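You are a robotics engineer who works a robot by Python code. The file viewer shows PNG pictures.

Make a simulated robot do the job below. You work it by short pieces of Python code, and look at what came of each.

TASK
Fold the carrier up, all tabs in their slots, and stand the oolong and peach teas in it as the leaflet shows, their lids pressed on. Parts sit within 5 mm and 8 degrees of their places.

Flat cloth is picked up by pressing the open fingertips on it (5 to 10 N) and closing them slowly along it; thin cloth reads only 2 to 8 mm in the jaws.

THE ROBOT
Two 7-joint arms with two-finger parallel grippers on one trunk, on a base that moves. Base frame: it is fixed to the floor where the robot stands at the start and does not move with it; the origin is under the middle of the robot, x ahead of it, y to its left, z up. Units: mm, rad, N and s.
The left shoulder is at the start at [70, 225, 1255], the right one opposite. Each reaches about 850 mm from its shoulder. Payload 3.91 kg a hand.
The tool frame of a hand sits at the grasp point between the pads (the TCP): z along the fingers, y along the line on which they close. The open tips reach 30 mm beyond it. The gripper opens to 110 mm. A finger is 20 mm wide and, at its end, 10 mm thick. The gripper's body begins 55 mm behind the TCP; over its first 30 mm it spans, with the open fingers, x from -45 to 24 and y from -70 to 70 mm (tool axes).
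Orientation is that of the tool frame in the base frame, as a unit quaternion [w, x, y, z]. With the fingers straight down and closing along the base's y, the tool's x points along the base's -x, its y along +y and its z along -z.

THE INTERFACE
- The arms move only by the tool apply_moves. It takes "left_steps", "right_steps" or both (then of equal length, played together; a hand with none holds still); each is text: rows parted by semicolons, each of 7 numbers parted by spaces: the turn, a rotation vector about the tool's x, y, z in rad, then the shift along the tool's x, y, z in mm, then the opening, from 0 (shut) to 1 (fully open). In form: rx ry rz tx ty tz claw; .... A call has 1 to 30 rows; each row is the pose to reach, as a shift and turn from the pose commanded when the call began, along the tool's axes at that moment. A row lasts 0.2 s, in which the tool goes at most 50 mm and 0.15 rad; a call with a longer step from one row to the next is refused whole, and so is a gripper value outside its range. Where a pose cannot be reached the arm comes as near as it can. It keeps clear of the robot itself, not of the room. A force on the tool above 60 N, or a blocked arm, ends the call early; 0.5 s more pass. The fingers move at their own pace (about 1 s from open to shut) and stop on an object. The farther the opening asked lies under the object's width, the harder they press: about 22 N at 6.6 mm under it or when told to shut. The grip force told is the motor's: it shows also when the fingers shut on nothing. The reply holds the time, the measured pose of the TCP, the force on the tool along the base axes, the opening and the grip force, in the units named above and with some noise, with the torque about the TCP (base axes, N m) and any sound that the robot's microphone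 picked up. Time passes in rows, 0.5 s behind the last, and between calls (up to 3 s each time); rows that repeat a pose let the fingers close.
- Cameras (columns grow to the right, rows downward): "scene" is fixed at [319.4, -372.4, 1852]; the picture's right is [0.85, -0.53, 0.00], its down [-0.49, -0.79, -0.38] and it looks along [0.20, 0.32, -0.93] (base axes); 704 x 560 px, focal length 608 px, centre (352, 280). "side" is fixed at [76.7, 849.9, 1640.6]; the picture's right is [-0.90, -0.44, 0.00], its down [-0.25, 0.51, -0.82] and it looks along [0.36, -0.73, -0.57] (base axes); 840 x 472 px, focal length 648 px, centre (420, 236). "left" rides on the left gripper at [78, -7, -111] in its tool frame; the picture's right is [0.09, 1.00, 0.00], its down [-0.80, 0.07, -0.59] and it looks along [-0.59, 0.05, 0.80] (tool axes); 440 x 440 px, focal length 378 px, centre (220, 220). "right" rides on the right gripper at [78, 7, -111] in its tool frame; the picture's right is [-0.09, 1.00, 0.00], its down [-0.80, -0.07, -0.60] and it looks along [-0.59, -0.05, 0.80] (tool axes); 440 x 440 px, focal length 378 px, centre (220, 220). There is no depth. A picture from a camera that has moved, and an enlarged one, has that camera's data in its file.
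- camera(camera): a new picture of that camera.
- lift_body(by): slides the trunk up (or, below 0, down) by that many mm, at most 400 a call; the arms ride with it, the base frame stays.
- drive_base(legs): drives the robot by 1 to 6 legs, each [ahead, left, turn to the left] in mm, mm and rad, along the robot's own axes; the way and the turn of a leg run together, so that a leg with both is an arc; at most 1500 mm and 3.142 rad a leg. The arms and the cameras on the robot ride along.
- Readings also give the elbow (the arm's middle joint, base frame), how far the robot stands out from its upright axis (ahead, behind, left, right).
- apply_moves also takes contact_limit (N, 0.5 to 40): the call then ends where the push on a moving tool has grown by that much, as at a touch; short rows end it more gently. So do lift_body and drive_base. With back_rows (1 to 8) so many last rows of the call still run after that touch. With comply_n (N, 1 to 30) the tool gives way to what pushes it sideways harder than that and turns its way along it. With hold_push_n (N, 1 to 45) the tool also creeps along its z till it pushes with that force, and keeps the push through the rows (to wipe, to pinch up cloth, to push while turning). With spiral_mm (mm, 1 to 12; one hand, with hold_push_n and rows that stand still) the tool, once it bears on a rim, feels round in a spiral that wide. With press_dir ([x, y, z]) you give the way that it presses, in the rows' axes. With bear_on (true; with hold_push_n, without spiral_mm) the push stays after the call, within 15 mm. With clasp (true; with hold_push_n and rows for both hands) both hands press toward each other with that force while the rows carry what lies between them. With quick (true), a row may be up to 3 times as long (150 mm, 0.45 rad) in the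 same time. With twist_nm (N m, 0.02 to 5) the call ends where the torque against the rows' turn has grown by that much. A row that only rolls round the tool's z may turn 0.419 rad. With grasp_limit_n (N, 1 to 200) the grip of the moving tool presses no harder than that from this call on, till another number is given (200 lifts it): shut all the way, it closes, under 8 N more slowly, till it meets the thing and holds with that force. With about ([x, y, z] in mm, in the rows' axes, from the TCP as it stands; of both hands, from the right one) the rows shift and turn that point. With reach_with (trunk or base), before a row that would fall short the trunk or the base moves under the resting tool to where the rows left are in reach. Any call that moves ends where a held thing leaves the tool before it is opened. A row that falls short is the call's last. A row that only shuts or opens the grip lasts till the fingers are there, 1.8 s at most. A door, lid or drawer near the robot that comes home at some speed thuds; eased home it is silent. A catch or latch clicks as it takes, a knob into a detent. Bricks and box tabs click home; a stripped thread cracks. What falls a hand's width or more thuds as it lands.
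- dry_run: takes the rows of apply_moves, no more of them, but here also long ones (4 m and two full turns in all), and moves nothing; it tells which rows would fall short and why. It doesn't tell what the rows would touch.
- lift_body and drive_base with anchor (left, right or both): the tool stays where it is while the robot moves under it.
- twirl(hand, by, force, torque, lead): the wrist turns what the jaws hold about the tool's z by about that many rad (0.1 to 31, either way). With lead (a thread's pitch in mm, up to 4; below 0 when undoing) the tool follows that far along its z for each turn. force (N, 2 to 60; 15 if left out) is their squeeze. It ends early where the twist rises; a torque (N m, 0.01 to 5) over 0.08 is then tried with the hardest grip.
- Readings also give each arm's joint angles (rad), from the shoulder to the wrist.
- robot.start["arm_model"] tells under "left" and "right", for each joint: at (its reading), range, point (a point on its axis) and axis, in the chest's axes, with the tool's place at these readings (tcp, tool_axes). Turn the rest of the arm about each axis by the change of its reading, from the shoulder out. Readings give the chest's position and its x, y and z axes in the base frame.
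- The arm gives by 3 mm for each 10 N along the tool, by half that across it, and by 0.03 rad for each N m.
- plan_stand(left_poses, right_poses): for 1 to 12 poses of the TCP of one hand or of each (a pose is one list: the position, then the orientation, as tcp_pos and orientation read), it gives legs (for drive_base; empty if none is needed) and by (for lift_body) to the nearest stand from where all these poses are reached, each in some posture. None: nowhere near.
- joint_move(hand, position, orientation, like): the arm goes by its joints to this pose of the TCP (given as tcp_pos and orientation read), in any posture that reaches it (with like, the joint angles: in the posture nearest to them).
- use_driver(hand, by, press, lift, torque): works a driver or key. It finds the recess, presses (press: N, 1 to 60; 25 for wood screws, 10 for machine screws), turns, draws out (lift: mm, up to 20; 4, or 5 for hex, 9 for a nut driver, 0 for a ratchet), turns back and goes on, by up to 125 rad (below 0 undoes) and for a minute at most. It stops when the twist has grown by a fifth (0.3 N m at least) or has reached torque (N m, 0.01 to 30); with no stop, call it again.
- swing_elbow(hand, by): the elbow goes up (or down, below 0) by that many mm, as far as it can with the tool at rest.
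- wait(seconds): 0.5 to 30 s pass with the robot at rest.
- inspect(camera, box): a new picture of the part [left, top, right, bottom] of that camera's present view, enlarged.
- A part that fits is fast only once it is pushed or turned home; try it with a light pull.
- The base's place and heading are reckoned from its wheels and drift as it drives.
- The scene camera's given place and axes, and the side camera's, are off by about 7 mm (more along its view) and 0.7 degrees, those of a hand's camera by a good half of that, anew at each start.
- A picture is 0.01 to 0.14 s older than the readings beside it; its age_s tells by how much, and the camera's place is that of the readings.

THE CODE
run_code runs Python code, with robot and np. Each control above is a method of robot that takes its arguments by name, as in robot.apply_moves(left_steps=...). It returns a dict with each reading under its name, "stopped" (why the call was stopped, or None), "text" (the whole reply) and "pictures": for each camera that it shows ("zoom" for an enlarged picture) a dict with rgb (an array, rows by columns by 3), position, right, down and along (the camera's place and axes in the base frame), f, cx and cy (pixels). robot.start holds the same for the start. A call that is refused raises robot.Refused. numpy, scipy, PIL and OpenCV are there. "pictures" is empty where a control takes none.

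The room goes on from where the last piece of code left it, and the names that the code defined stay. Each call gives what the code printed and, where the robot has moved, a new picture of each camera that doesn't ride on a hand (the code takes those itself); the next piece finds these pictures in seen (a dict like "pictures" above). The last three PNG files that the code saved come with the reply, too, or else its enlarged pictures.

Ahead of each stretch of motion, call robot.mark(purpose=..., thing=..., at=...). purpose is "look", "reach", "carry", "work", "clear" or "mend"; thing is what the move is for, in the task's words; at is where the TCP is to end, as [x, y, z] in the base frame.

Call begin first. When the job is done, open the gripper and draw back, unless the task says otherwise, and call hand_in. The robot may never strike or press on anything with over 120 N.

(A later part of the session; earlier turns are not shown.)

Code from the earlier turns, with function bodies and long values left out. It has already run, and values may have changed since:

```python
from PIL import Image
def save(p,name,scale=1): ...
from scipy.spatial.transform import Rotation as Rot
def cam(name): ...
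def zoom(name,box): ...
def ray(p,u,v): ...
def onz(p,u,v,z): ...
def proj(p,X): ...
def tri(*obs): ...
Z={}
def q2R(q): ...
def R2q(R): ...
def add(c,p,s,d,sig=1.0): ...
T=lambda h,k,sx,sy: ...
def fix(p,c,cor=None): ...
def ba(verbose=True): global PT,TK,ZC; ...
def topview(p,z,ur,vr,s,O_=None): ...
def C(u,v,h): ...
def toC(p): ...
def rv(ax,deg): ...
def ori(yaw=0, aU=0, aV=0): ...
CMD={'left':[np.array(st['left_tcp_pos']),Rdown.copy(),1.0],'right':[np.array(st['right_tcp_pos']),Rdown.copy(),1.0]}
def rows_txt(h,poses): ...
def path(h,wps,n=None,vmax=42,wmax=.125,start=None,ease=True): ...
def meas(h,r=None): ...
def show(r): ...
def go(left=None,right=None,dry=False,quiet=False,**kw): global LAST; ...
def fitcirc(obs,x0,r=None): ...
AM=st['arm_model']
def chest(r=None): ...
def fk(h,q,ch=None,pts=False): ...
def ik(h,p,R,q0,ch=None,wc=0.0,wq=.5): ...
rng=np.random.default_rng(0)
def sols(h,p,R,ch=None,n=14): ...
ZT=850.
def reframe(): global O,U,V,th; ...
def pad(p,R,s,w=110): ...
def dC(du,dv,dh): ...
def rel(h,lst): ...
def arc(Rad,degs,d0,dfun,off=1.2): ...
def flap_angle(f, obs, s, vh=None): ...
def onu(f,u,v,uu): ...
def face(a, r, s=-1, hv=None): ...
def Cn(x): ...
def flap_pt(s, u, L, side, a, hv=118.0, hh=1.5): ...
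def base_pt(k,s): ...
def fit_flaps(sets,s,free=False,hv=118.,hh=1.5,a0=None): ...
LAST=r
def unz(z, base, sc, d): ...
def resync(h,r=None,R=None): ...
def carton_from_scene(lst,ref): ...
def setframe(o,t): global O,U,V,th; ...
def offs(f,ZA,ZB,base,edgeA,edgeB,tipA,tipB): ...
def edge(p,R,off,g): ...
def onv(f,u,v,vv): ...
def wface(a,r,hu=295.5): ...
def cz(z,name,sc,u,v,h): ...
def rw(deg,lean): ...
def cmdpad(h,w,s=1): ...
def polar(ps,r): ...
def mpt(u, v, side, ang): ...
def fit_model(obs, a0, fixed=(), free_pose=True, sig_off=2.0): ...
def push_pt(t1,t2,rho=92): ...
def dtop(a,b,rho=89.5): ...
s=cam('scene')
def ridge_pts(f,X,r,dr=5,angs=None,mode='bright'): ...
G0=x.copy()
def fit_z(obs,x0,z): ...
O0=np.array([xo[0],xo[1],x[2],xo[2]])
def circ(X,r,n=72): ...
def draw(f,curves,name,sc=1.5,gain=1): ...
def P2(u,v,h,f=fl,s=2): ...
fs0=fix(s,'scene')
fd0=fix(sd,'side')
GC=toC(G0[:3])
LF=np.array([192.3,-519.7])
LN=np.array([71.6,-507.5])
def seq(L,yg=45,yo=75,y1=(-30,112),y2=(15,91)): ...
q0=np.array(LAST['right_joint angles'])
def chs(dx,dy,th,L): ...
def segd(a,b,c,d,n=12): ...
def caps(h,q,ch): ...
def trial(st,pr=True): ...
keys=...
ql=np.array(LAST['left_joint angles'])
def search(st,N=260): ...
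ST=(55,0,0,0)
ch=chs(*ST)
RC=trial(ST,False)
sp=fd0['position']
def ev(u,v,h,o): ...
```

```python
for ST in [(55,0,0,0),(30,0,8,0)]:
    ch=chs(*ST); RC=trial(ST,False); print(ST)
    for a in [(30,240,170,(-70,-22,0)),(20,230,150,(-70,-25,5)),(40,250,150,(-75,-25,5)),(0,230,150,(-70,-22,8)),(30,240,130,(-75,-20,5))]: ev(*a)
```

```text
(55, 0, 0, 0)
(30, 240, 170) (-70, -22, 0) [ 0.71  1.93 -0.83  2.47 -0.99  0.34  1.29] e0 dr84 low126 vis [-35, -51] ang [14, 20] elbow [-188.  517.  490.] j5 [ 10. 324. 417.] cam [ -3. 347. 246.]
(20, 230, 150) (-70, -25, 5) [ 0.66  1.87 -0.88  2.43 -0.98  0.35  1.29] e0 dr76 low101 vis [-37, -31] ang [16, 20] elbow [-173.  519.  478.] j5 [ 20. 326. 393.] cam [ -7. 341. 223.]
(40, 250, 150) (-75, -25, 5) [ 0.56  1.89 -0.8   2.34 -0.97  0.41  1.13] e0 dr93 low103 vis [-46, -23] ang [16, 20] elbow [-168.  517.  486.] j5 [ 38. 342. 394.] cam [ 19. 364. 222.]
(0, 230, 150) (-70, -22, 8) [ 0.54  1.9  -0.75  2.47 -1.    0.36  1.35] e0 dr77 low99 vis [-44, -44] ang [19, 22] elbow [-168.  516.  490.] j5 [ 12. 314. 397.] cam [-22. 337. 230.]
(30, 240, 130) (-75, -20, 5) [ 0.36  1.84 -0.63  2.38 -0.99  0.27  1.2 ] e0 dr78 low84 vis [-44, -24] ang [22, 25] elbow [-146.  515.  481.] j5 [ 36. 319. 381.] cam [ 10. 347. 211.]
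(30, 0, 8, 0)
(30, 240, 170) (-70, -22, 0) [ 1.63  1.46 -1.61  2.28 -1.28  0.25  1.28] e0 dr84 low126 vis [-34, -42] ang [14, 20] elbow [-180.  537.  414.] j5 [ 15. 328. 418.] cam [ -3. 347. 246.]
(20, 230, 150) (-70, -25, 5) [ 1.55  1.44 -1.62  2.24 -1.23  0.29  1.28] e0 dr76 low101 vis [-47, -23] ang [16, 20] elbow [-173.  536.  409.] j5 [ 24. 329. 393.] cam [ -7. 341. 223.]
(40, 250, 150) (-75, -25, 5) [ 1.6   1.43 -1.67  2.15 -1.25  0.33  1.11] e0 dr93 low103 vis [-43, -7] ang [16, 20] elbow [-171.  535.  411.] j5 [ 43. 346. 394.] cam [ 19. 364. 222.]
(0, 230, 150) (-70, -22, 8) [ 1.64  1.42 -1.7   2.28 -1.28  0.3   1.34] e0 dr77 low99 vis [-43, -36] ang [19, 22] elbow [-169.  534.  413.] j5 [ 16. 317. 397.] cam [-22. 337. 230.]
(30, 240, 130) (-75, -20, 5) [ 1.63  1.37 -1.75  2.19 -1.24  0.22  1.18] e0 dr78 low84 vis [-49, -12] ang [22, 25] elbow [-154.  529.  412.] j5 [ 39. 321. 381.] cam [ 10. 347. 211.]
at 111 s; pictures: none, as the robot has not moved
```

```python
TH=np.radians(9); Rz9=Rot.from_euler('z',TH).as_matrix(); b0=np.array([3.5,-1,0]); db=np.array([27,2,0])
pre=lambda p,R:(Rz9.T@(p-b0-db)+b0,Rz9.T@R)
pr_,Rr_=pre(C(GC[0],GC[1],196),ori(45)); pl_,Rl_=pre(C(30,250,150),ori(-72,-25,3))
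print(toC(pr_),toC(pl_))
gl=CMD['left'][2]
rr=path('right',[(C(-45,-155,98),ori(8,0,-30),1),(C(-33,-275,175),ori(23,0,-8),1),(pr_,Rr_,1)])
ll=path('left',[(C(-2,35,138),ori(-88,-5,3),gl),(pl_,Rl_,gl)],n=len(rr))
print(len(rr),len(ll)); go(left=ll,right=rr,dry=True)
q=q0.copy(); q2=ql.copy()
for (p,R,g),(p2,R2,g2) in zip(rr,ll):
    q,e=ik('right',p,R,q,None,wc=2,wq=.5); q2,e2=ik('left',p2,R2,q2,None,wc=2,wq=.5)
    tips=[toC(p+R@np.array([x,y,30])) for x in(-10,10) for y in(-65,65)]
    print(q.round(2),round(e),'|',q2.round(2),round(e2),'tipL',tips[1].round(0))
```

```text
[ -18.78486465 -393.14892969  196.        ] [ 33.67601605 193.08728535 150.        ]
12 12
12 rows: every row is in reach
[ 1.55  0.34 -2.48  2.28 -0.28 -1.46  2.57] 0 | [ 1.9   0.36 -2.05  2.04 -1.09  0.17  1.85] 0 tipL [-15. -33.  30.]
[ 1.51  0.55 -2.36  2.34 -0.3  -1.35  2.35] 0 | [ 1.93  0.43 -2.04  2.09 -1.09  0.18  1.85] 0 tipL [-18. -42.  38.]
[ 0.91  0.95 -1.67  2.4  -0.41 -1.27  1.8 ] 0 | [ 1.95  0.53 -2.02  2.15 -1.1   0.17  1.83] 0 tipL [-22. -58.  51.]
[ 1.34  0.77 -1.78  2.4  -1.27 -0.96  2.75] 0 | [ 1.93  0.65 -2.01  2.19 -1.11  0.16  1.78] 0 tipL [-27. -77.  64.]
[ 1.61  0.83 -1.9   2.43 -1.22 -0.67  2.7 ] 0 | [ 1.91  0.77 -1.98  2.22 -1.13  0.15  1.71] 0 tipL [ -32. -100.   80.]
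[ 1.78  0.94 -1.93  2.43 -1.21 -0.41  2.53] 0 | [ 1.88  0.89 -1.95  2.24 -1.14  0.15  1.64] 0 tipL [ -37. -129.  101.]
[ 1.93  1.03 -1.98  2.38 -1.24 -0.17  2.35] 0 | [ 1.85  1.01 -1.92  2.25 -1.16  0.16  1.56] 0 tipL [ -41. -164.  123.]
[ 2.07  1.06 -2.06  2.28 -1.29  0.02  2.15] 0 | [ 1.8   1.13 -1.88  2.26 -1.18  0.18  1.47] 0 tipL [ -44. -202.  140.]
[ 2.15  1.1  -2.12  2.19 -1.33  0.12  1.93] 0 | [ 1.75  1.24 -1.82  2.25 -1.2   0.21  1.38] 0 tipL [ -47. -241.  151.]
[ 2.22  1.13 -2.19  2.07 -1.38  0.19  1.7 ] 0 | [ 1.68  1.34 -1.74  2.23 -1.21  0.24  1.28] 0 tipL [ -48. -284.  160.]
[ 2.26  1.12 -2.26  1.97 -1.4   0.23  1.52] 0 | [ 1.6   1.41 -1.66  2.2  -1.23  0.27  1.21] 0 tipL [ -49. -318.  165.]
[ 2.28  1.12 -2.29  1.91 -1.41  0.25  1.44] 0 | [ 1.55  1.44 -1.61  2.19 -1.23  0.29  1.17] 0 tipL [ -49. -335.  166.]
at 111 s; pictures: scene, side
```

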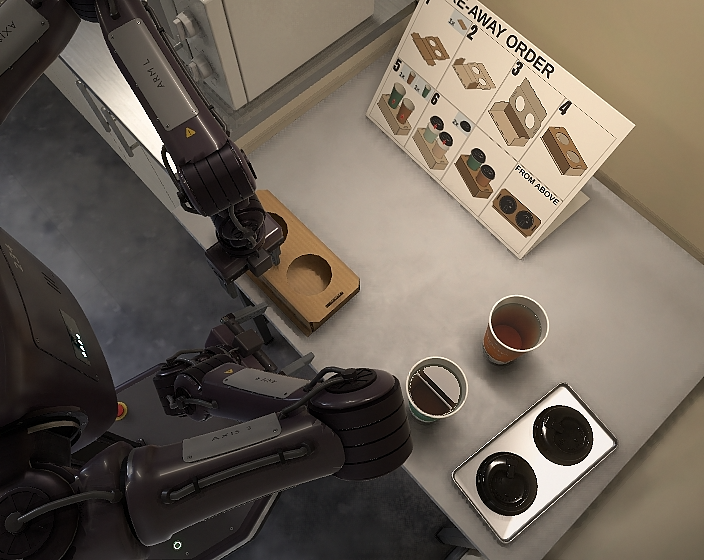

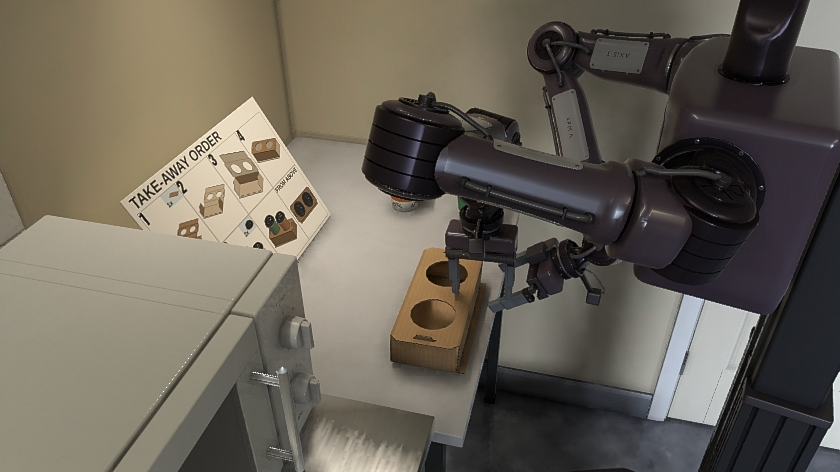

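```python
robot.mark(purpose='reach',thing='oolong tea',at=C(GC[0],GC[1],131).round(1).tolist())
r=go(left=ll,right=rr)
print(toC(meas('left')[0]),toC(meas('right')[0]))
Z['s7']=zoom('scene',[215,170,385,340]); save(Z['s7'],'a.png',1.5)
Z['r7']=cam('right'); save(Z['r7'],'b.png',2)
Z['l7']=cam('left'); save(Z['l7'],'c.png',2)
```

```text
t 115.3 stopped: None
  left tcpC [ 36.4 193.4 149.1] err [ 2.8  0.3 -0.9] rot [-0.03  0.15 -0.15] F [ 1.  -0.4  0.1] w 78.3 gf 0.1
  right tcpC [ -19.8 -390.5  196.9] err [-1.   2.7  0.9] rot [-0.09 -0.14 -0.2 ] F [-0.2  0.4  0. ] w 109.8 gf 0.1
  | left joints allow a turn about the tool's z of: [4.189, -1.745]
  | right joints allow a turn about the tool's z of: [1.571, -4.363]
[ 36.42616916 193.35520868 149.1       ] [ -19.7591929  -390.45169868  196.9       ]
at 115 s; pictures: scene, side, a.png, b.png, c.png
```

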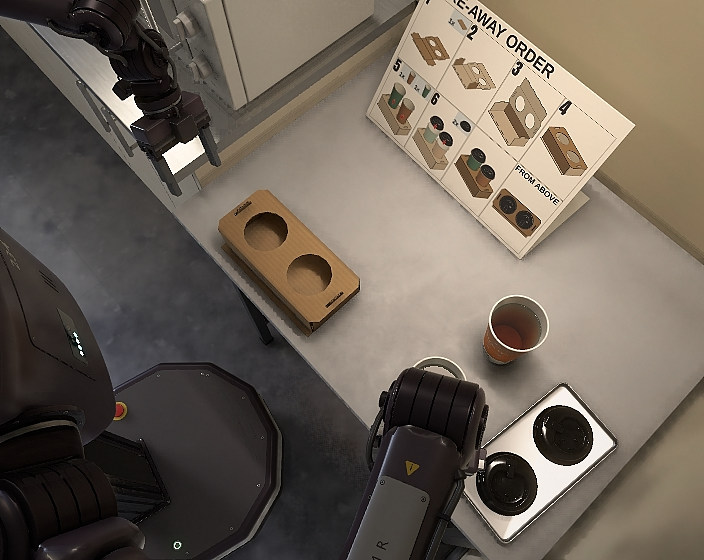

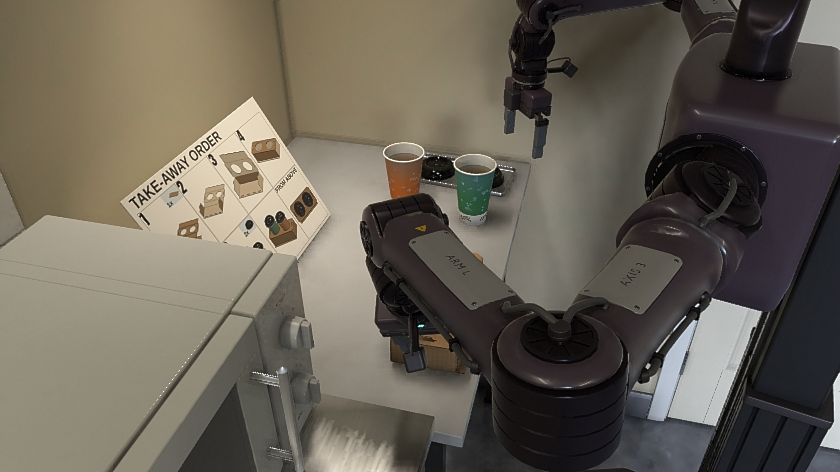

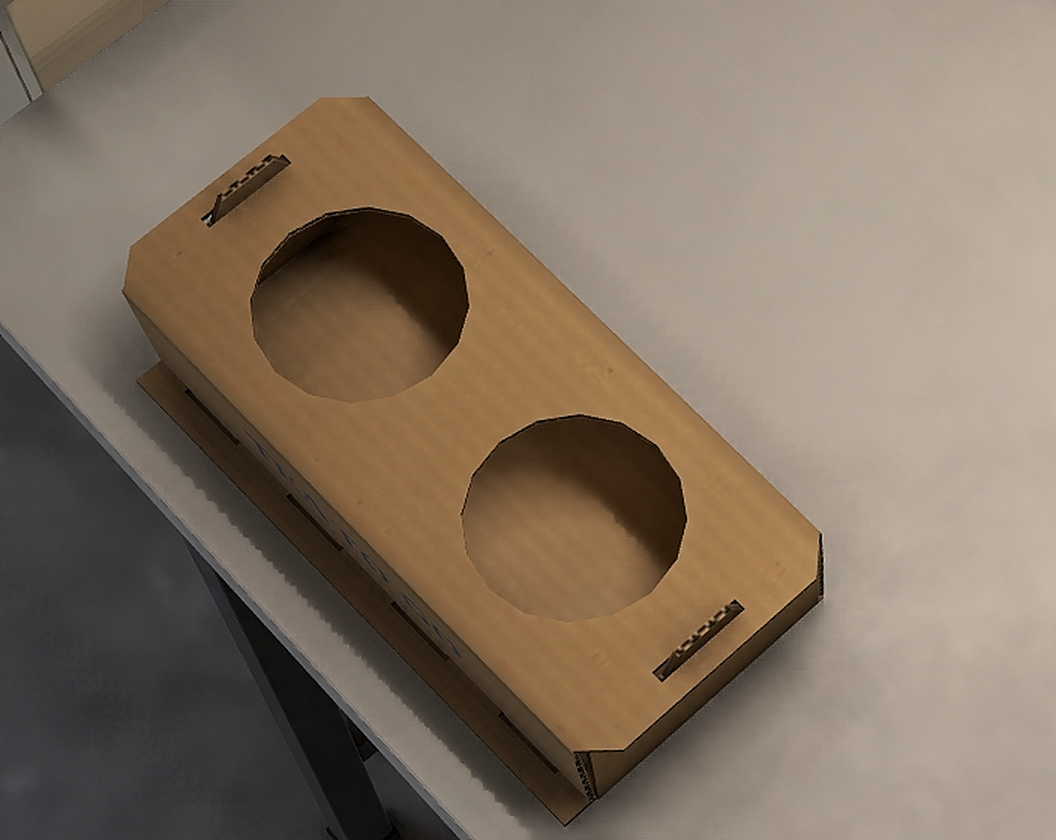

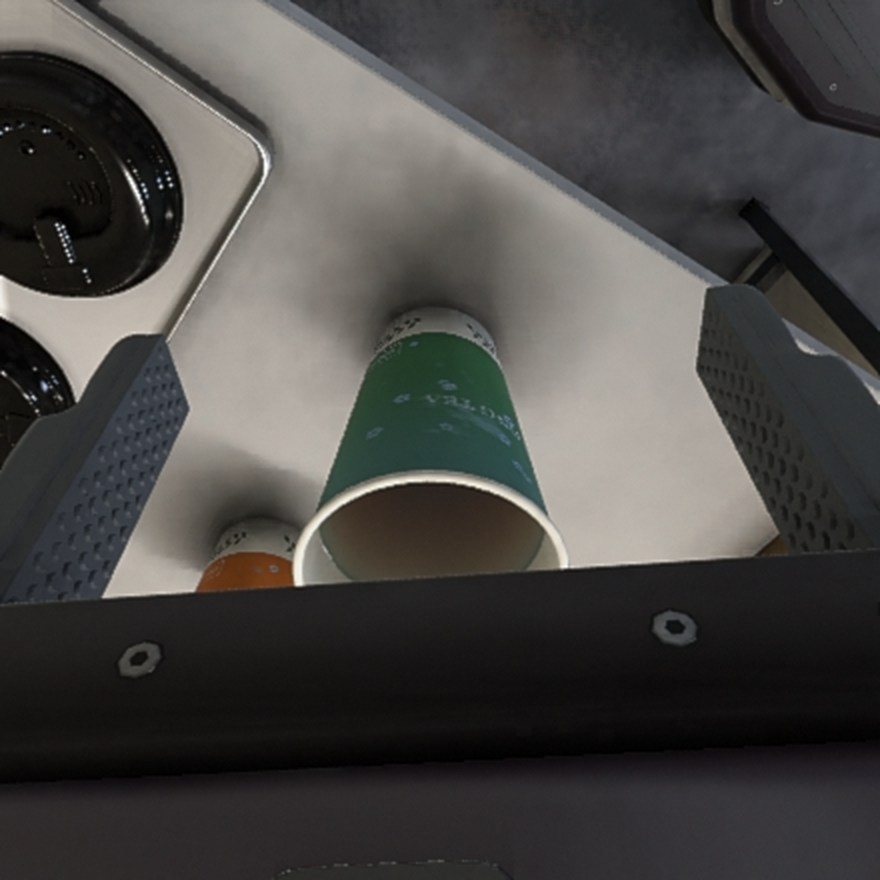

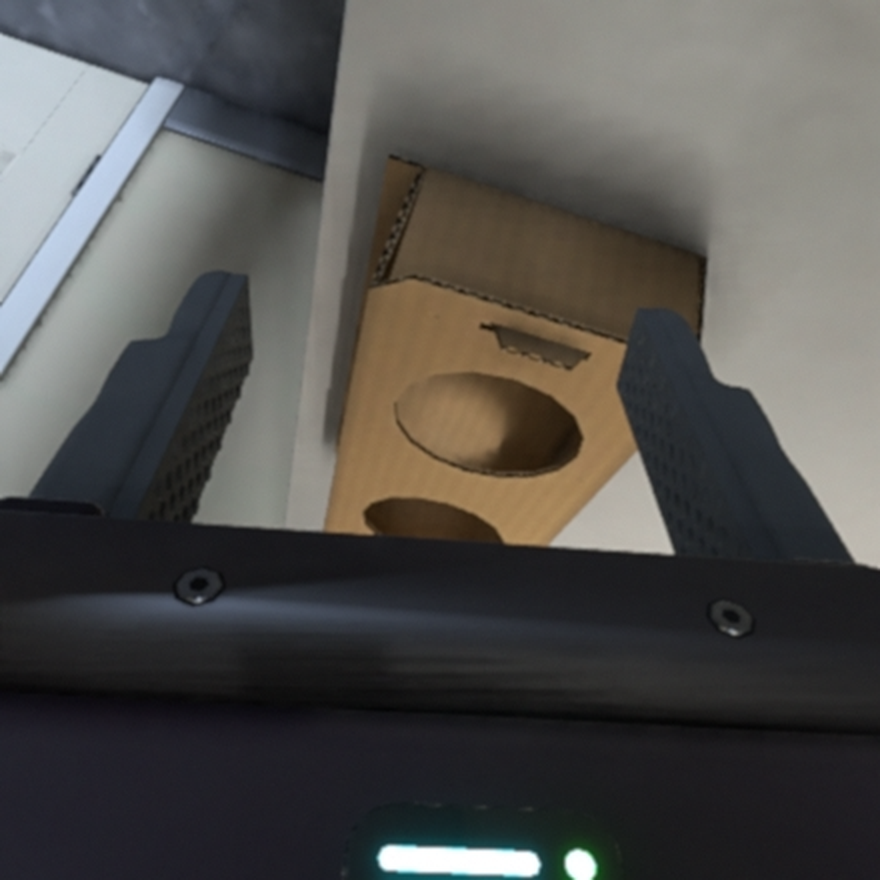

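```python
f7=fix(Z['s7'],'scene')
HL=[(251,300),(258,276),(277,243),(288,232),(324,213),(367,207),(406,216),(440,238),(462,268),(469,304),(459,340),(436,371),(399,393),(357,402),(316,395),(280,373),(257,340)]
HR=[(461,515),(471,477),(498,444),(535,423),(579,415),(621,423),(657,446),(681,479),(687,519),(677,557),(651,590),(614,614),(570,622),(527,614),(491,590),(468,555)]
for nm,pts,v in (('L',HL,55),('R',HR,-55)):
    x,e,sd_=fit_z([(f7,1.5,pts)],list(C(67,v,0)[:2])+[38],ZT+63); print(nm,toC([x[0],x[1],ZT+63]).round(2),x[2].round(2),e.round(2))
print('corners',[cz(Z['s7'],'scene',1.5,u,v,63) for u,v in [(123,292),(369,96),(821,534),(575,752)]], 'lip',[cz(Z['s7'],'scene',1.5,u,v,2.7) for u,v in [(136,381),(565,824)]])
fr7=fix(Z['r7'],'right')
pts=ridge_pts(fr7,G0[:3],G0[3],5,angs=range(160,310,5)); x,e,sd_=fit_z([(fr7,1,pts)],[G0[0],G0[1],43],G0[2]); print('hand green',toC([x[0],x[1],G0[2]]).round(2),x[2],e)
draw(fr7,[circ(G0[:3],G0[3]),circ([G0[0],G0[1],ZT],29.5),circ([O0[0],O0[1],ZT],29.5),circ(C(*LN,5),47.8),circ(C(*LF,5),47.8)],'a.png',2)
Z['r7n']=zoom('right',[0,20,140,160]); Z['d7']=zoom('side',[400,135,530,208]); save(Z['d7'],'c.png',1.5)
Image.fromarray((np.clip(Z['r7n']['rgb']/255*2.5,0,1)**0.7*255).astype(np.uint8)).resize((880,880),Image.LANCZOS).save('b.png')
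```

```text
L [66.44 55.67 63.  ] 37.9 0.92
R [ 67.5  -56.02  63.  ] 38.0 0.54
corners [array([  8.85, 115.62,  63.  ]), array([122.12, 117.03,  63.  ]), array([ 124.1 , -117.71,   63.  ]), array([  12.47, -118.84,   63.  ])] lip [array([ -0.73, 116.49,   2.7 ]), array([   2.5, -118.2,    2.7])]
hand green [  69.29 -338.17  136.48] 43.32122362804948 0.20822747541527065
at 115 s; pictures: a.png, c.png, b.png
```

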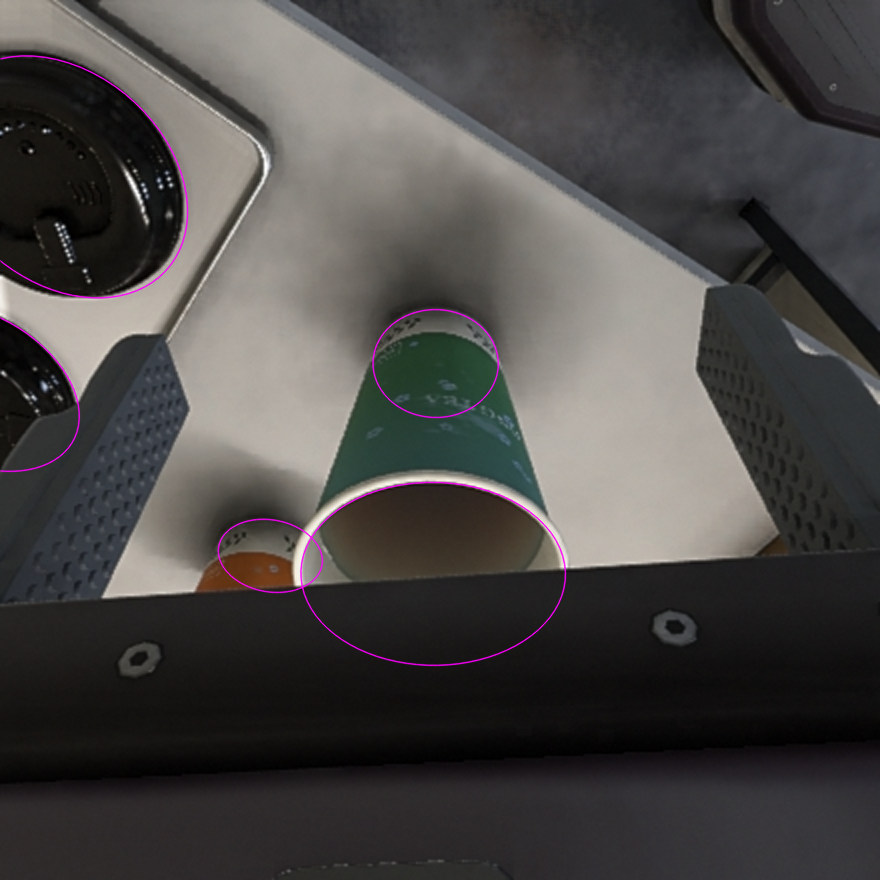

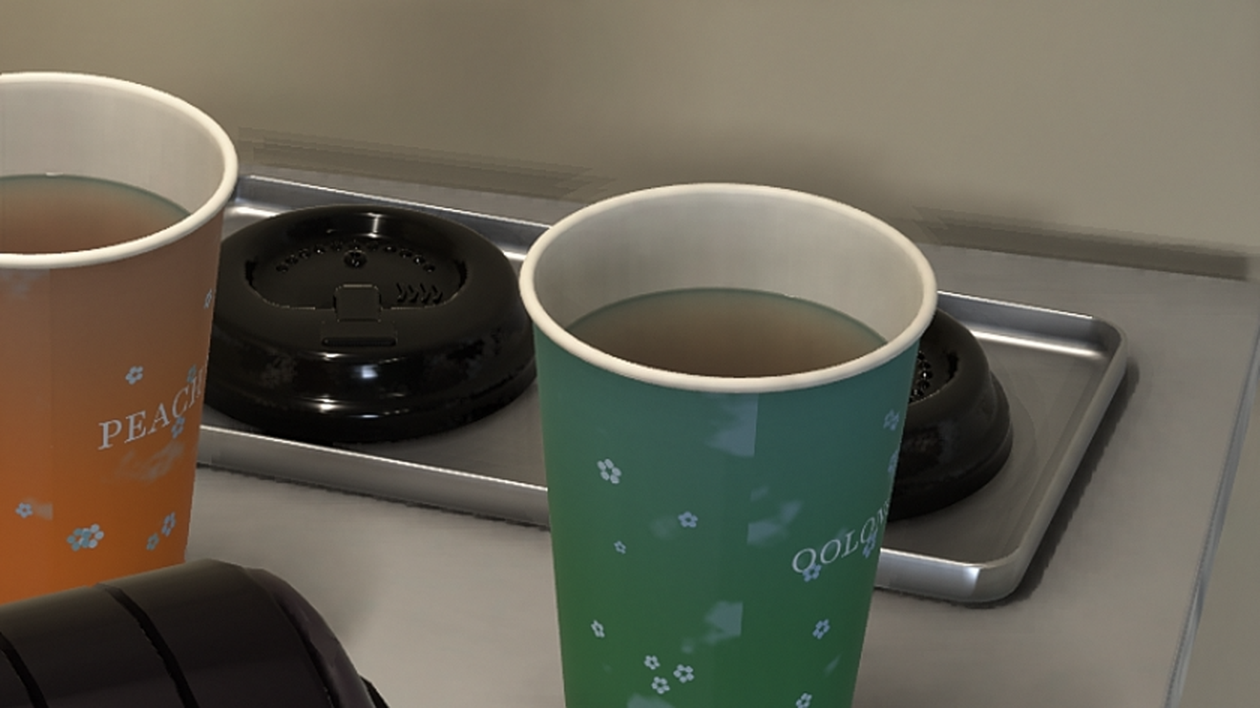

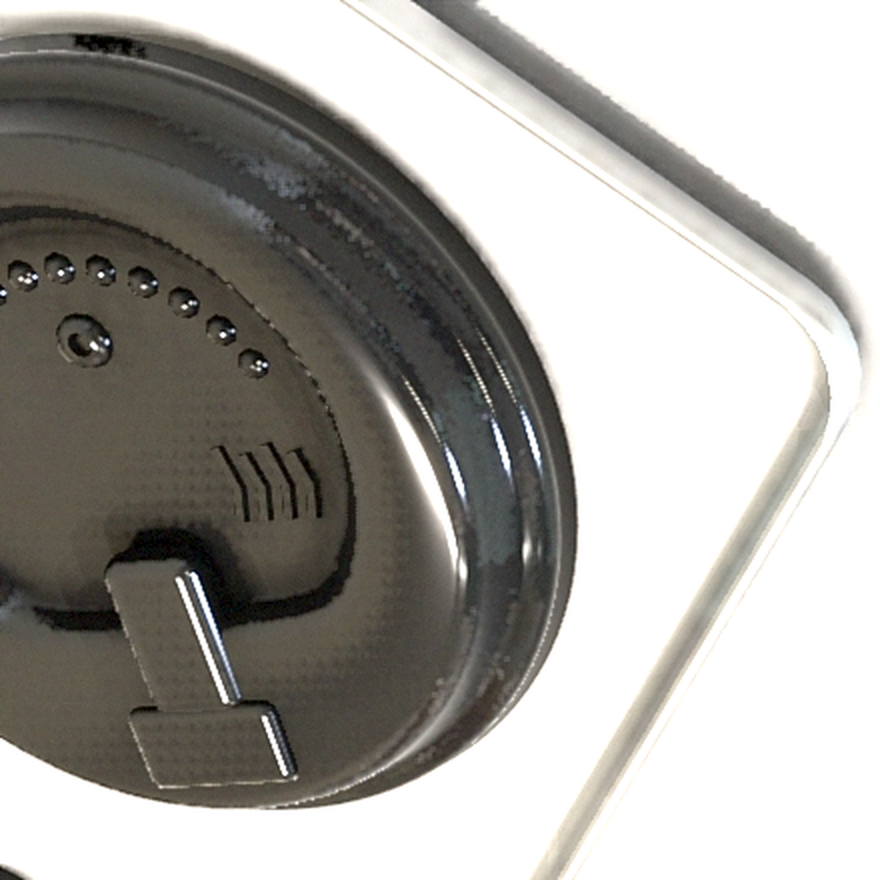

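```python
Z['l7z']=zoom('left',[150,60,370,280])
robot.mark(purpose='reach',thing='oolong tea',at=C(GC[0],GC[1],131).round(1).tolist())
r=robot.drive_base(legs=[[27,0,0.157]]); LAST=r; print(r['text'])
print(toC(meas('left')[0]),toC(meas('right')[0]))
Z['r8']=cam('right'); Z['l8']=cam('left'); save(Z['l8'],'c.png',2)
fr8=fix(Z['r8'],'right')
draw(fr8,[circ(G0[:3],G0[3]),circ([G0[0],G0[1],ZT],29.5),circ([O0[0],O0[1],ZT],29.5),circ(C(*LN,5),47.8),circ(C(*LF,5),47.8)],'a.png',2)
```

```text
t: 116.9
left_tcp_pos: [347.4, 299.3, 998.3]
left_orientation: [0.125, 0.482, 0.848, -0.18]
left_wrist_force: [-0.3, 0.4, 0.6]
left_ft_torque: [0.0, 0.02, 0.0]
left_gripper_width: 78.3
left_grasp_force: 0.0
left_joint angles: [1.981, 1.431, -2.096, 2.194, -1.152, 0.312, 1.169]
left_elbow: [76.1, 533.3, 1284.2]
right_tcp_pos: [506.4, -265.5, 1046.3]
right_orientation: [-0.001, -0.477, 0.879, -0.001]
right_wrist_force: [0.2, 0.2, -0.7]
right_ft_torque: [0.01, 0.02, -0.03]
right_gripper_width: 109.8
right_grasp_force: 0.0
right_joint angles: [2.171, 1.157, -2.152, 1.93, -1.47, 0.206, 1.447]
right_elbow: [287.2, -457.4, 1332.2]
trunk travel left (down, up): [-762.0, 178.0]
robot x, y, heading: [26.4, 2.3, 0.152]
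stands out: [493.0, 265.0, 591.0, 569.0]
chest position: [30.4, 3.0, 1267.5]
chest axes: [[0.9883, 0.1524, -0.0035], [-0.1524, 0.9883, -0.0002], [0.0034, 0.0007, 1.0]]
[ 32.76969918 249.54061806 148.3       ] [  67.16968654 -336.20393451  196.3       ]
at 117 s; pictures: scene, side, c.png, a.png
```

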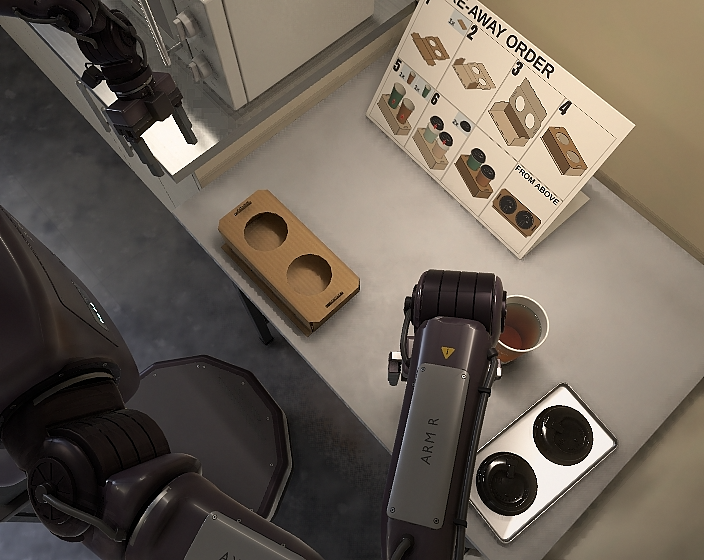

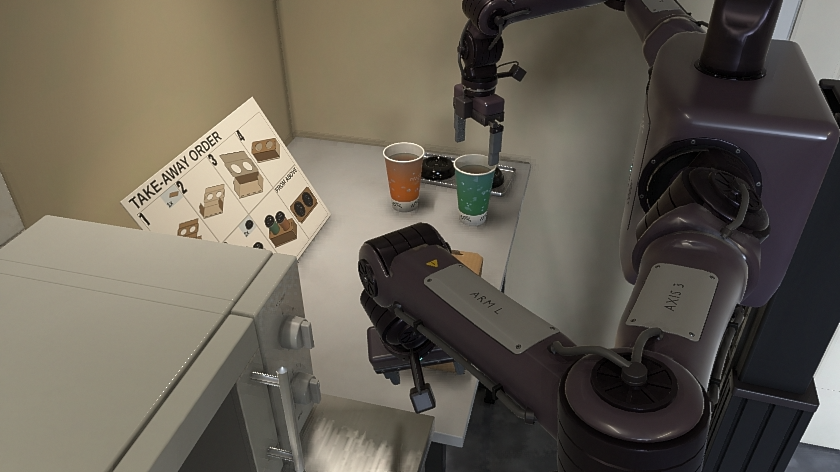

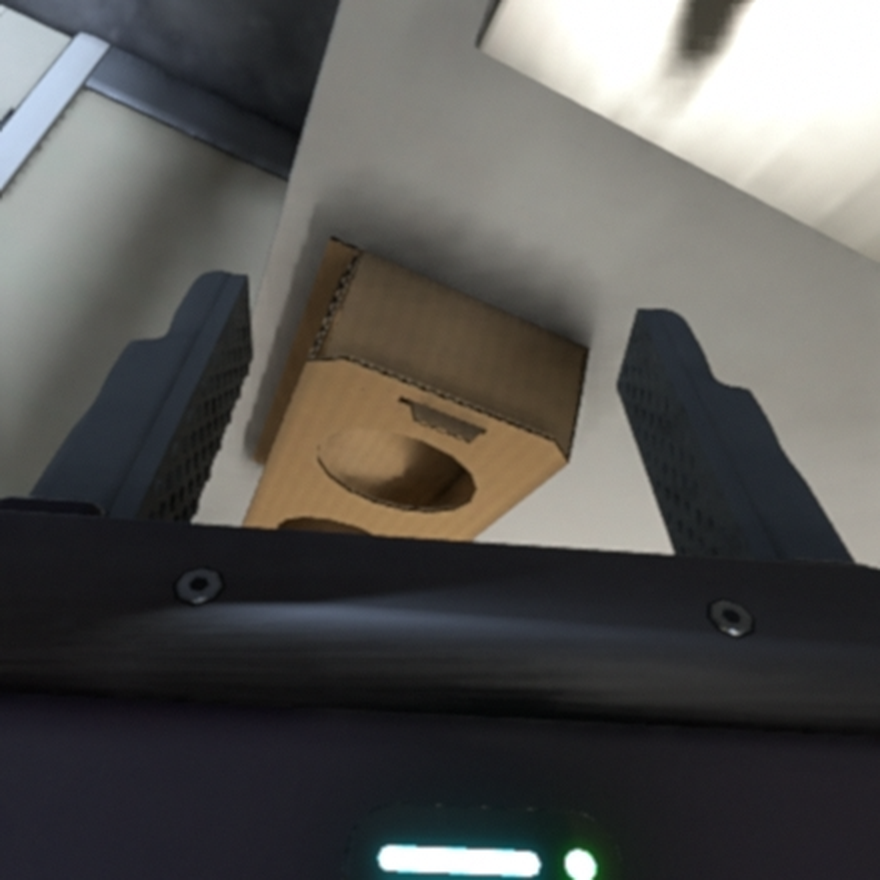

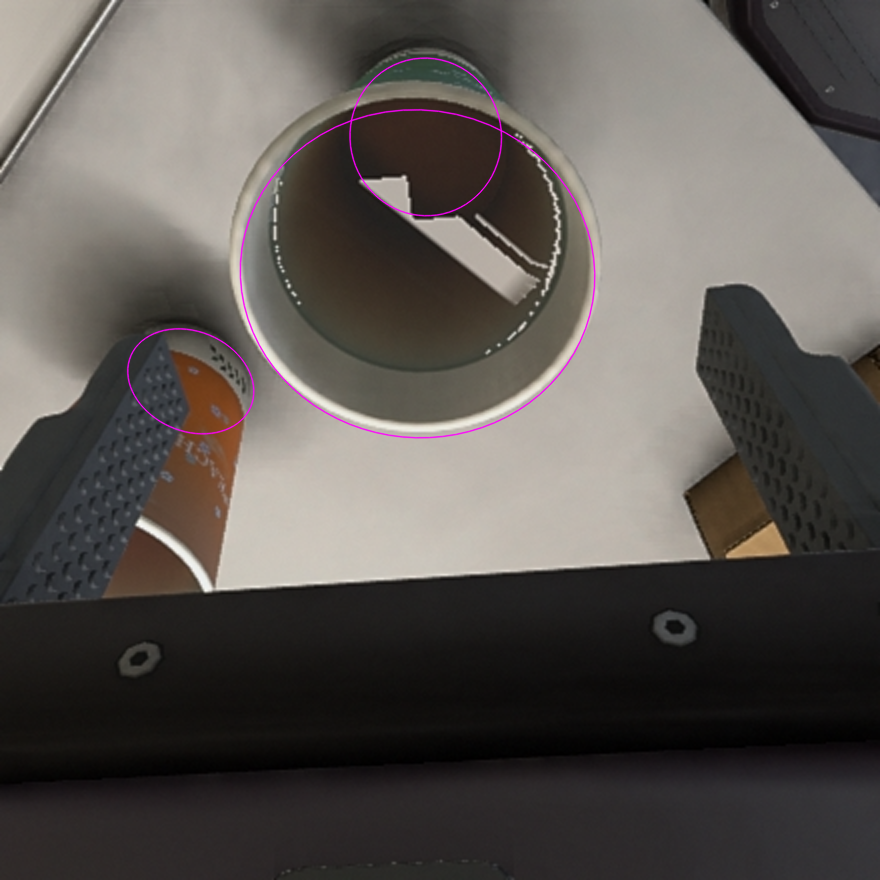

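```python
Z['r8z']=zoom('right',[100,10,320,230]); Z['l8z']=zoom('left',[110,90,330,310])
f=fix(Z['r8z'],'right'); save(Z['r8z'],'a.png',2); save(Z['l7z'],'b.png',2); save(Z['l8z'],'c.png',2)
```

```text
at 117 s; pictures: a.png, b.png, c.png
```

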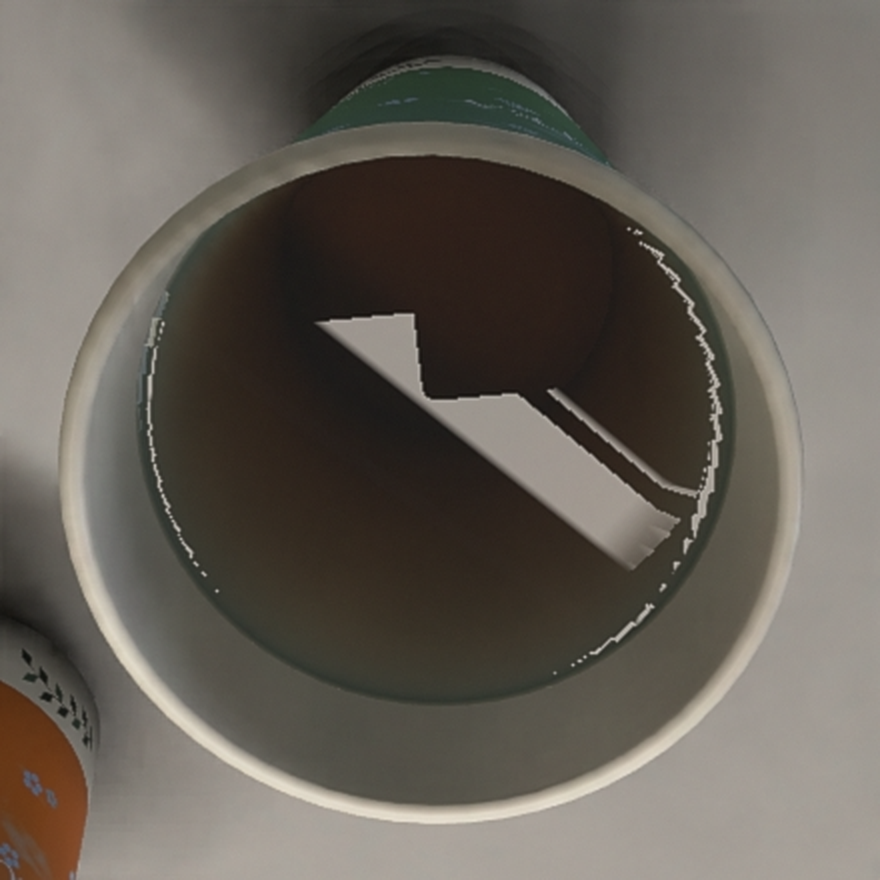

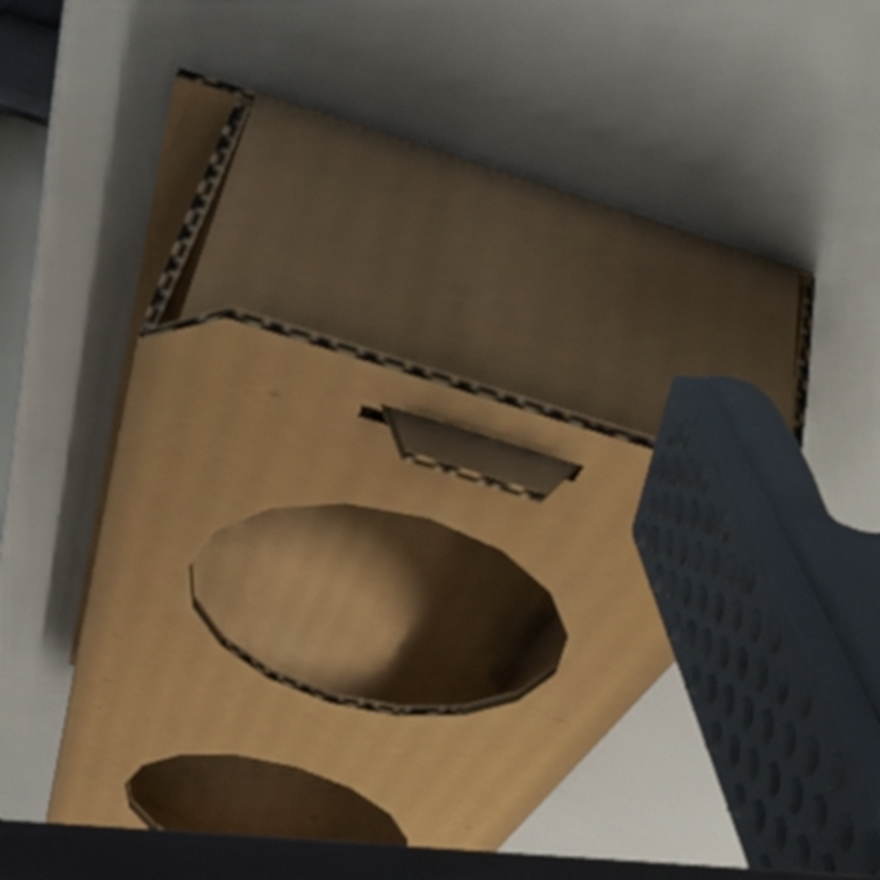

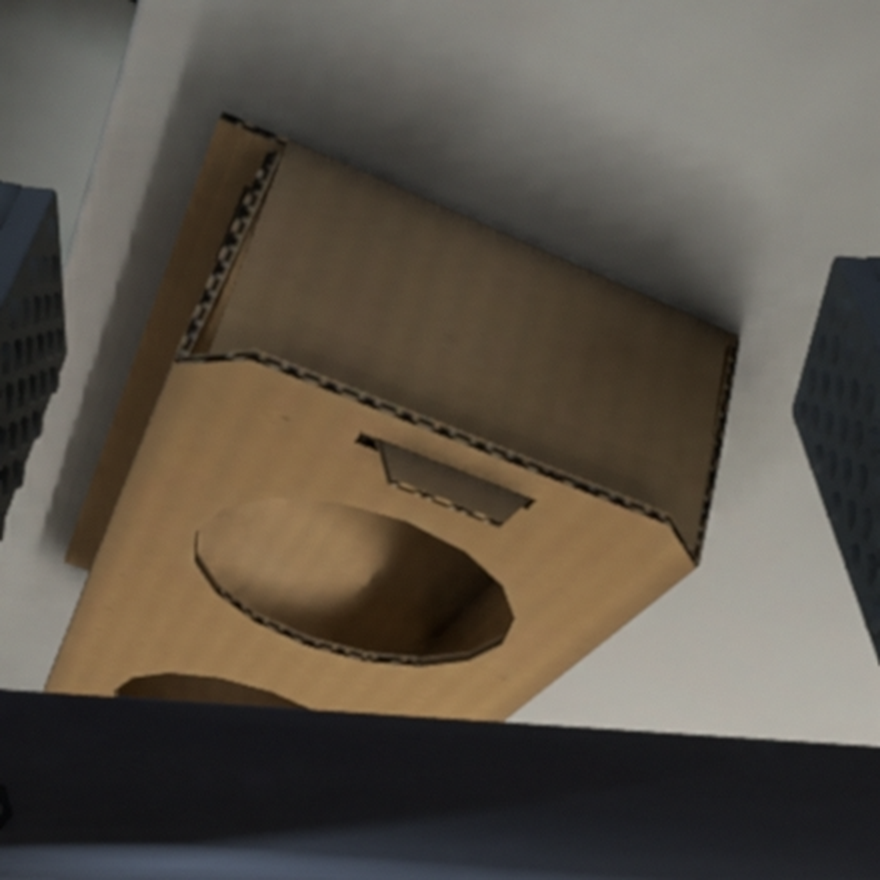

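```python
f=fix(Z['r8z'],'right')
outer=[(59,480),(72,378),(140,255),(290,146),(440,122),(600,159),(730,268),(803,470),(780,603),(690,728),(560,803),(440,823),(300,800),(170,720),(85,603)]
for z in (984,985,986): 
    x,e,sd_=fit_z([(f,2,outer)],[G0[0],G0[1],45],z); print(z,toC([x[0],x[1],z]).round(2),x[2].round(2),e.round(2))
for nm,a,b,h in [('lip',(176,77),(221,120),2.7),('topcorner',(141,335),(176,362),63),('slotA',(363,406),(360,434),63),('slotB',(582,467),(536,502),63),('backbottom',(814,274),(739,337),0),('holeR',(567,637),(515,618),63)]:
    A_,B_=cz(Z['l7z'],'left',2,*a,h),cz(Z['l8z'],'left',2,*b,h); print(nm,A_,B_,(B_-A_).round(2))
pts=[(189,570),(224,526),(281,507),(346,504),(418,516),(484,545),(536,587),(567,637),(553,680),(509,705),(443,716),(368,711),(291,690),(230,655),(194,612)]
x,e,_=fit_z([(fix(Z['l7z'],'left'),2,pts)],list(C(67,55,0)[:2])+[38],ZT+63); print(toC([x[0],x[1],ZT+63]).round(2),x[2],e)
pts=[(194,535),(228,506),(282,497),(341,502),(403,519),(457,546),(497,581),(515,618),(505,644),(468,661),(415,666),(352,658),(285,637),(228,606),(197,570)]
x,e,_=fit_z([(fix(Z['l8z'],'left'),2,pts)],list(C(67,55,0)[:2])+[38],ZT+63); print(toC([x[0],x[1],ZT+63]).round(2),x[2],e)
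print('carrier corner in right cam',cz(Z['r8'],'right',2,685,495,0), 'was', cz(Z['s7'],'scene',1.5,823,598,0))
print(cam('scene')['position'],s['position'])
```

```text
984 [  68.15 -339.24  134.  ] 45.33 0.43
985 [  67.77 -339.5   135.  ] 45.06 0.43
986 [  67.39 -339.77  136.  ] 44.8 0.43
lip [  0.45 118.53   2.7 ] [  0.38 118.21   2.7 ] [-0.07 -0.32  0.  ]
topcorner [  9.85 119.14  63.  ] [  9.49 118.15  63.  ] [-0.36 -0.99  0.  ]
slotA [ 47.39 119.1   63.  ] [ 47.23 118.74  63.  ] [-0.16 -0.36  0.  ]
slotB [ 84.5  121.22  63.  ] [ 85.09 119.63  63.  ] [ 0.59 -1.59  0.  ]
backbottom [124.3  119.87   0.  ] [124.58 118.48   0.  ] [ 0.28 -1.39  0.  ]
holeR [101.54  72.73  63.  ] [101.65  71.87  63.  ] [ 0.11 -0.86  0.  ]
[66.3  57.75 63.  ] 37.51556284314288 1.3049765579754364
[66.05 56.86 63.  ] 37.891122104725056 1.1513058662340256
carrier corner in right cam [ 123.59 -116.35    0.  ] was [ 125.52 -117.45    0.  ]
[ 319.4 -372.4 1852. ] [ 319.4 -372.4 1852. ]
at 117 s; pictures: none, as the robot has not moved
```

```python
for h in ('left','right'):
    p,R=meas(h); CMD[h][0]=p; CMD[h][1]=Rot.from_euler('z',.150).as_matrix()@CMD[h][1]
    print(h,np.degrees(Rot.from_matrix(R@CMD[h][1].T).as_rotvec()).round(2))
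Rg1=ori(45)
pg=C(67.8,-339.5,143)
down=path('right',[(C(67.7,-339.2,172),Rg1,1),(pg,Rg1,1)],vmax=22)
rows=down+[(pg,Rg1,.70)]
carry=lambda st:path('right',[(C(67.8,-337,172),Rg1,.7),(C(67.3,-285,216),Rg1,.7),(C(66.5,-170,232),Rg1,.7),(C(65.7,10,230),Rg1,.7),(C(65.5,55.3,221),Rg1,.7)],vmax=32,start=st)
cr=carry([pg,Rg1,.7]); print(len(rows),len(cr))
d=go(right=rows+cr,dry=True)
if 'every row' in d['text']:
    robot.mark(purpose='reach',thing='oolong tea',at=pg.round(1).tolist())
    r=go(right=rows,grasp_limit_n=12)
    Z['r9']=cam('right'); save(Z['r9'],'a.png',2)
    Z['d9']=zoom('side',[410,120,550,240]); save(Z['d9'],'b.png',1.5)
```

```text
left [-0.18  0.21  0.1 ]
right [-0.16  0.05  0.02]
5 15
20 rows: every row is in reach
t 120.2 stopped: None
  left tcpC [ 32.9 249.2 148.5] err [ 0.1 -0.3  0.2] rot [-0.13  0.25  0.1 ] F [ 0.9  0.8 -0.6] w 78.3 gf 0.1
  right tcpC [  69.2 -341.5  142.8] err [ 1.4 -2.  -0.2] rot [0.16 0.28 0.02] F [ 1. -1.  0.] w 81.9 gf 9.4
  | right joints allow a turn about the tool's z of: [1.571, -4.363]
at 120 s; pictures: scene, side, a.png, b.png
```

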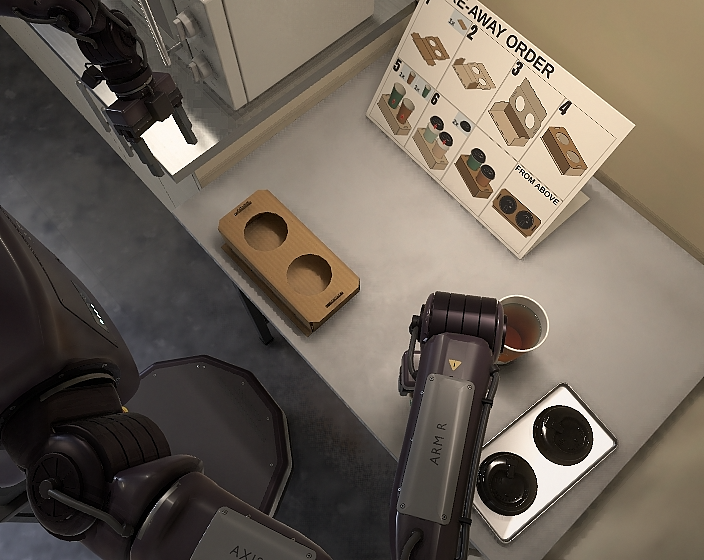

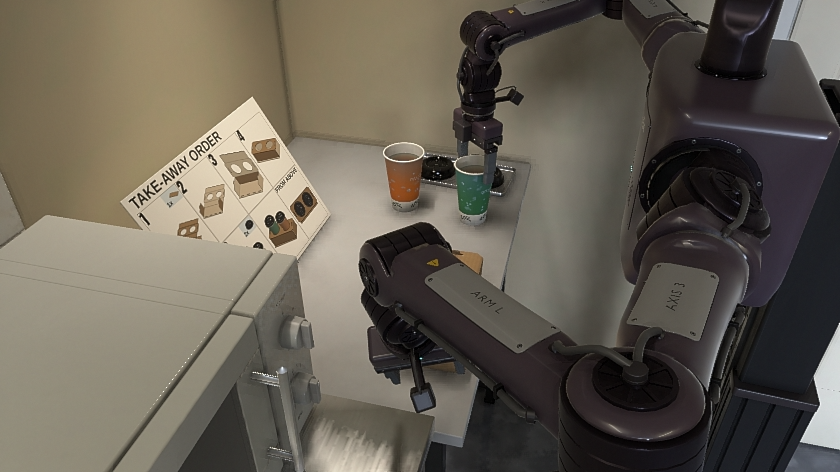

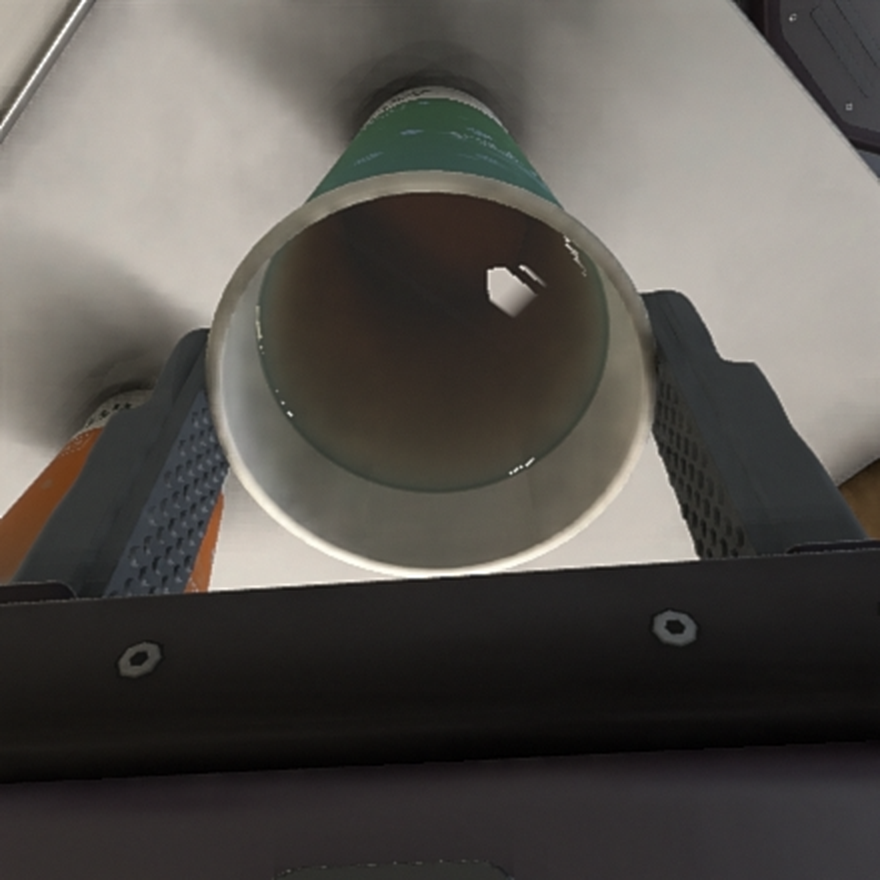

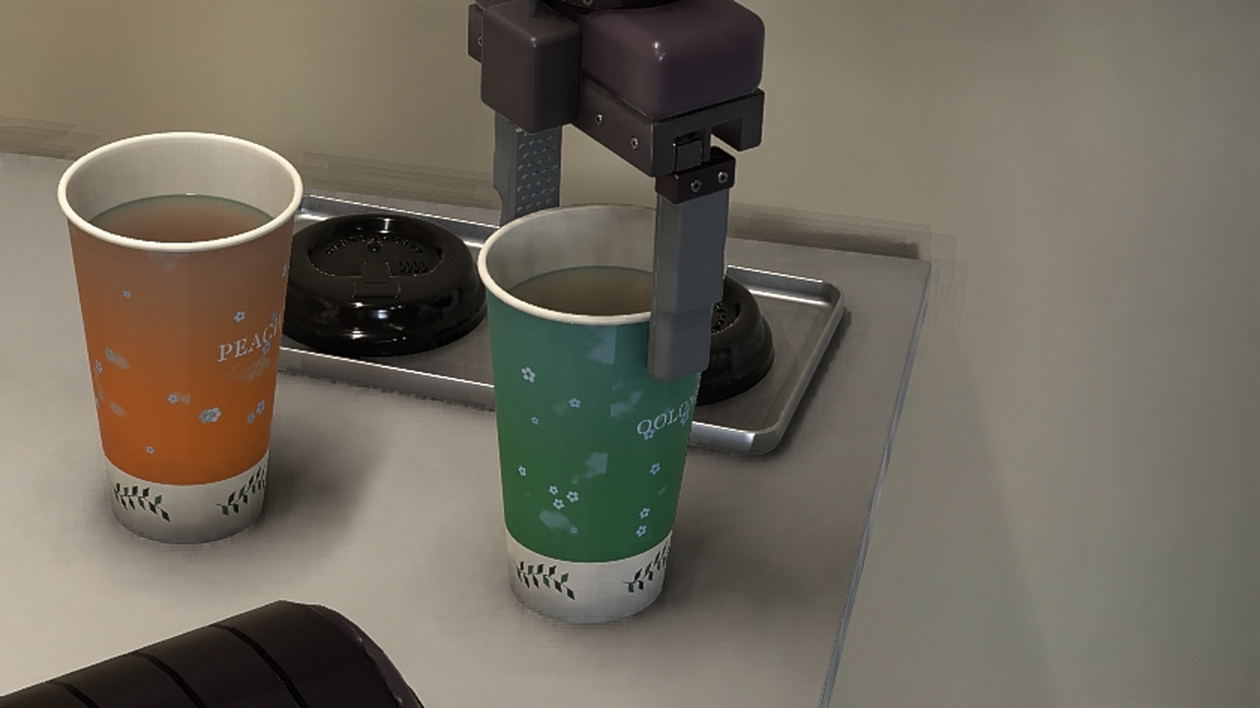

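```python
robot.mark(purpose='carry',thing='oolong tea',at=C(65.5,55.3,146).round(1).tolist())
cr=path('right',[(C(67.8,-337,172),Rg1,.7),(C(67.3,-285,216),Rg1,.7),(C(66.5,-170,232),Rg1,.7),(C(65.7,10,230),Rg1,.7),(C(65.5,55.3,221),Rg1,.7)],vmax=29)
print(len(cr)); r=go(right=cr)
Z['r10']=cam('right'); f=fix(Z['r10'],'right'); draw(f,[circ(C(65.5,55.3,63),38),circ(C(66.3,-56.5,63),38)],'a.png',2)
Z['l10']=zoom('left',[110,90,330,310]); save(Z['l10'],'b.png',2)
Z['r10z']=zoom('right',[140,10,290,160]); save(Z['r10z'],'c.png',2)
```

```text
17
t 124.8 stopped: None
  left tcpC [ 33.6 249.3 148.7] err [ 0.9 -0.2  0.4] rot [-0.13  0.25  0.1 ] F [-0.7  0.2  0. ] w 78.3 gf 0.0
  right tcpC [ 67.3  54.3 220.7] err [ 1.8 -1.  -0.3] rot [0.01 0.36 0.02] F [-0.9 -0.7 -3.8] w 79.7 gf 9.8
  | right joints allow a turn about the tool's z of: [0.698, -4.189]
at 125 s; pictures: scene, side, a.png, b.png, c.png
```

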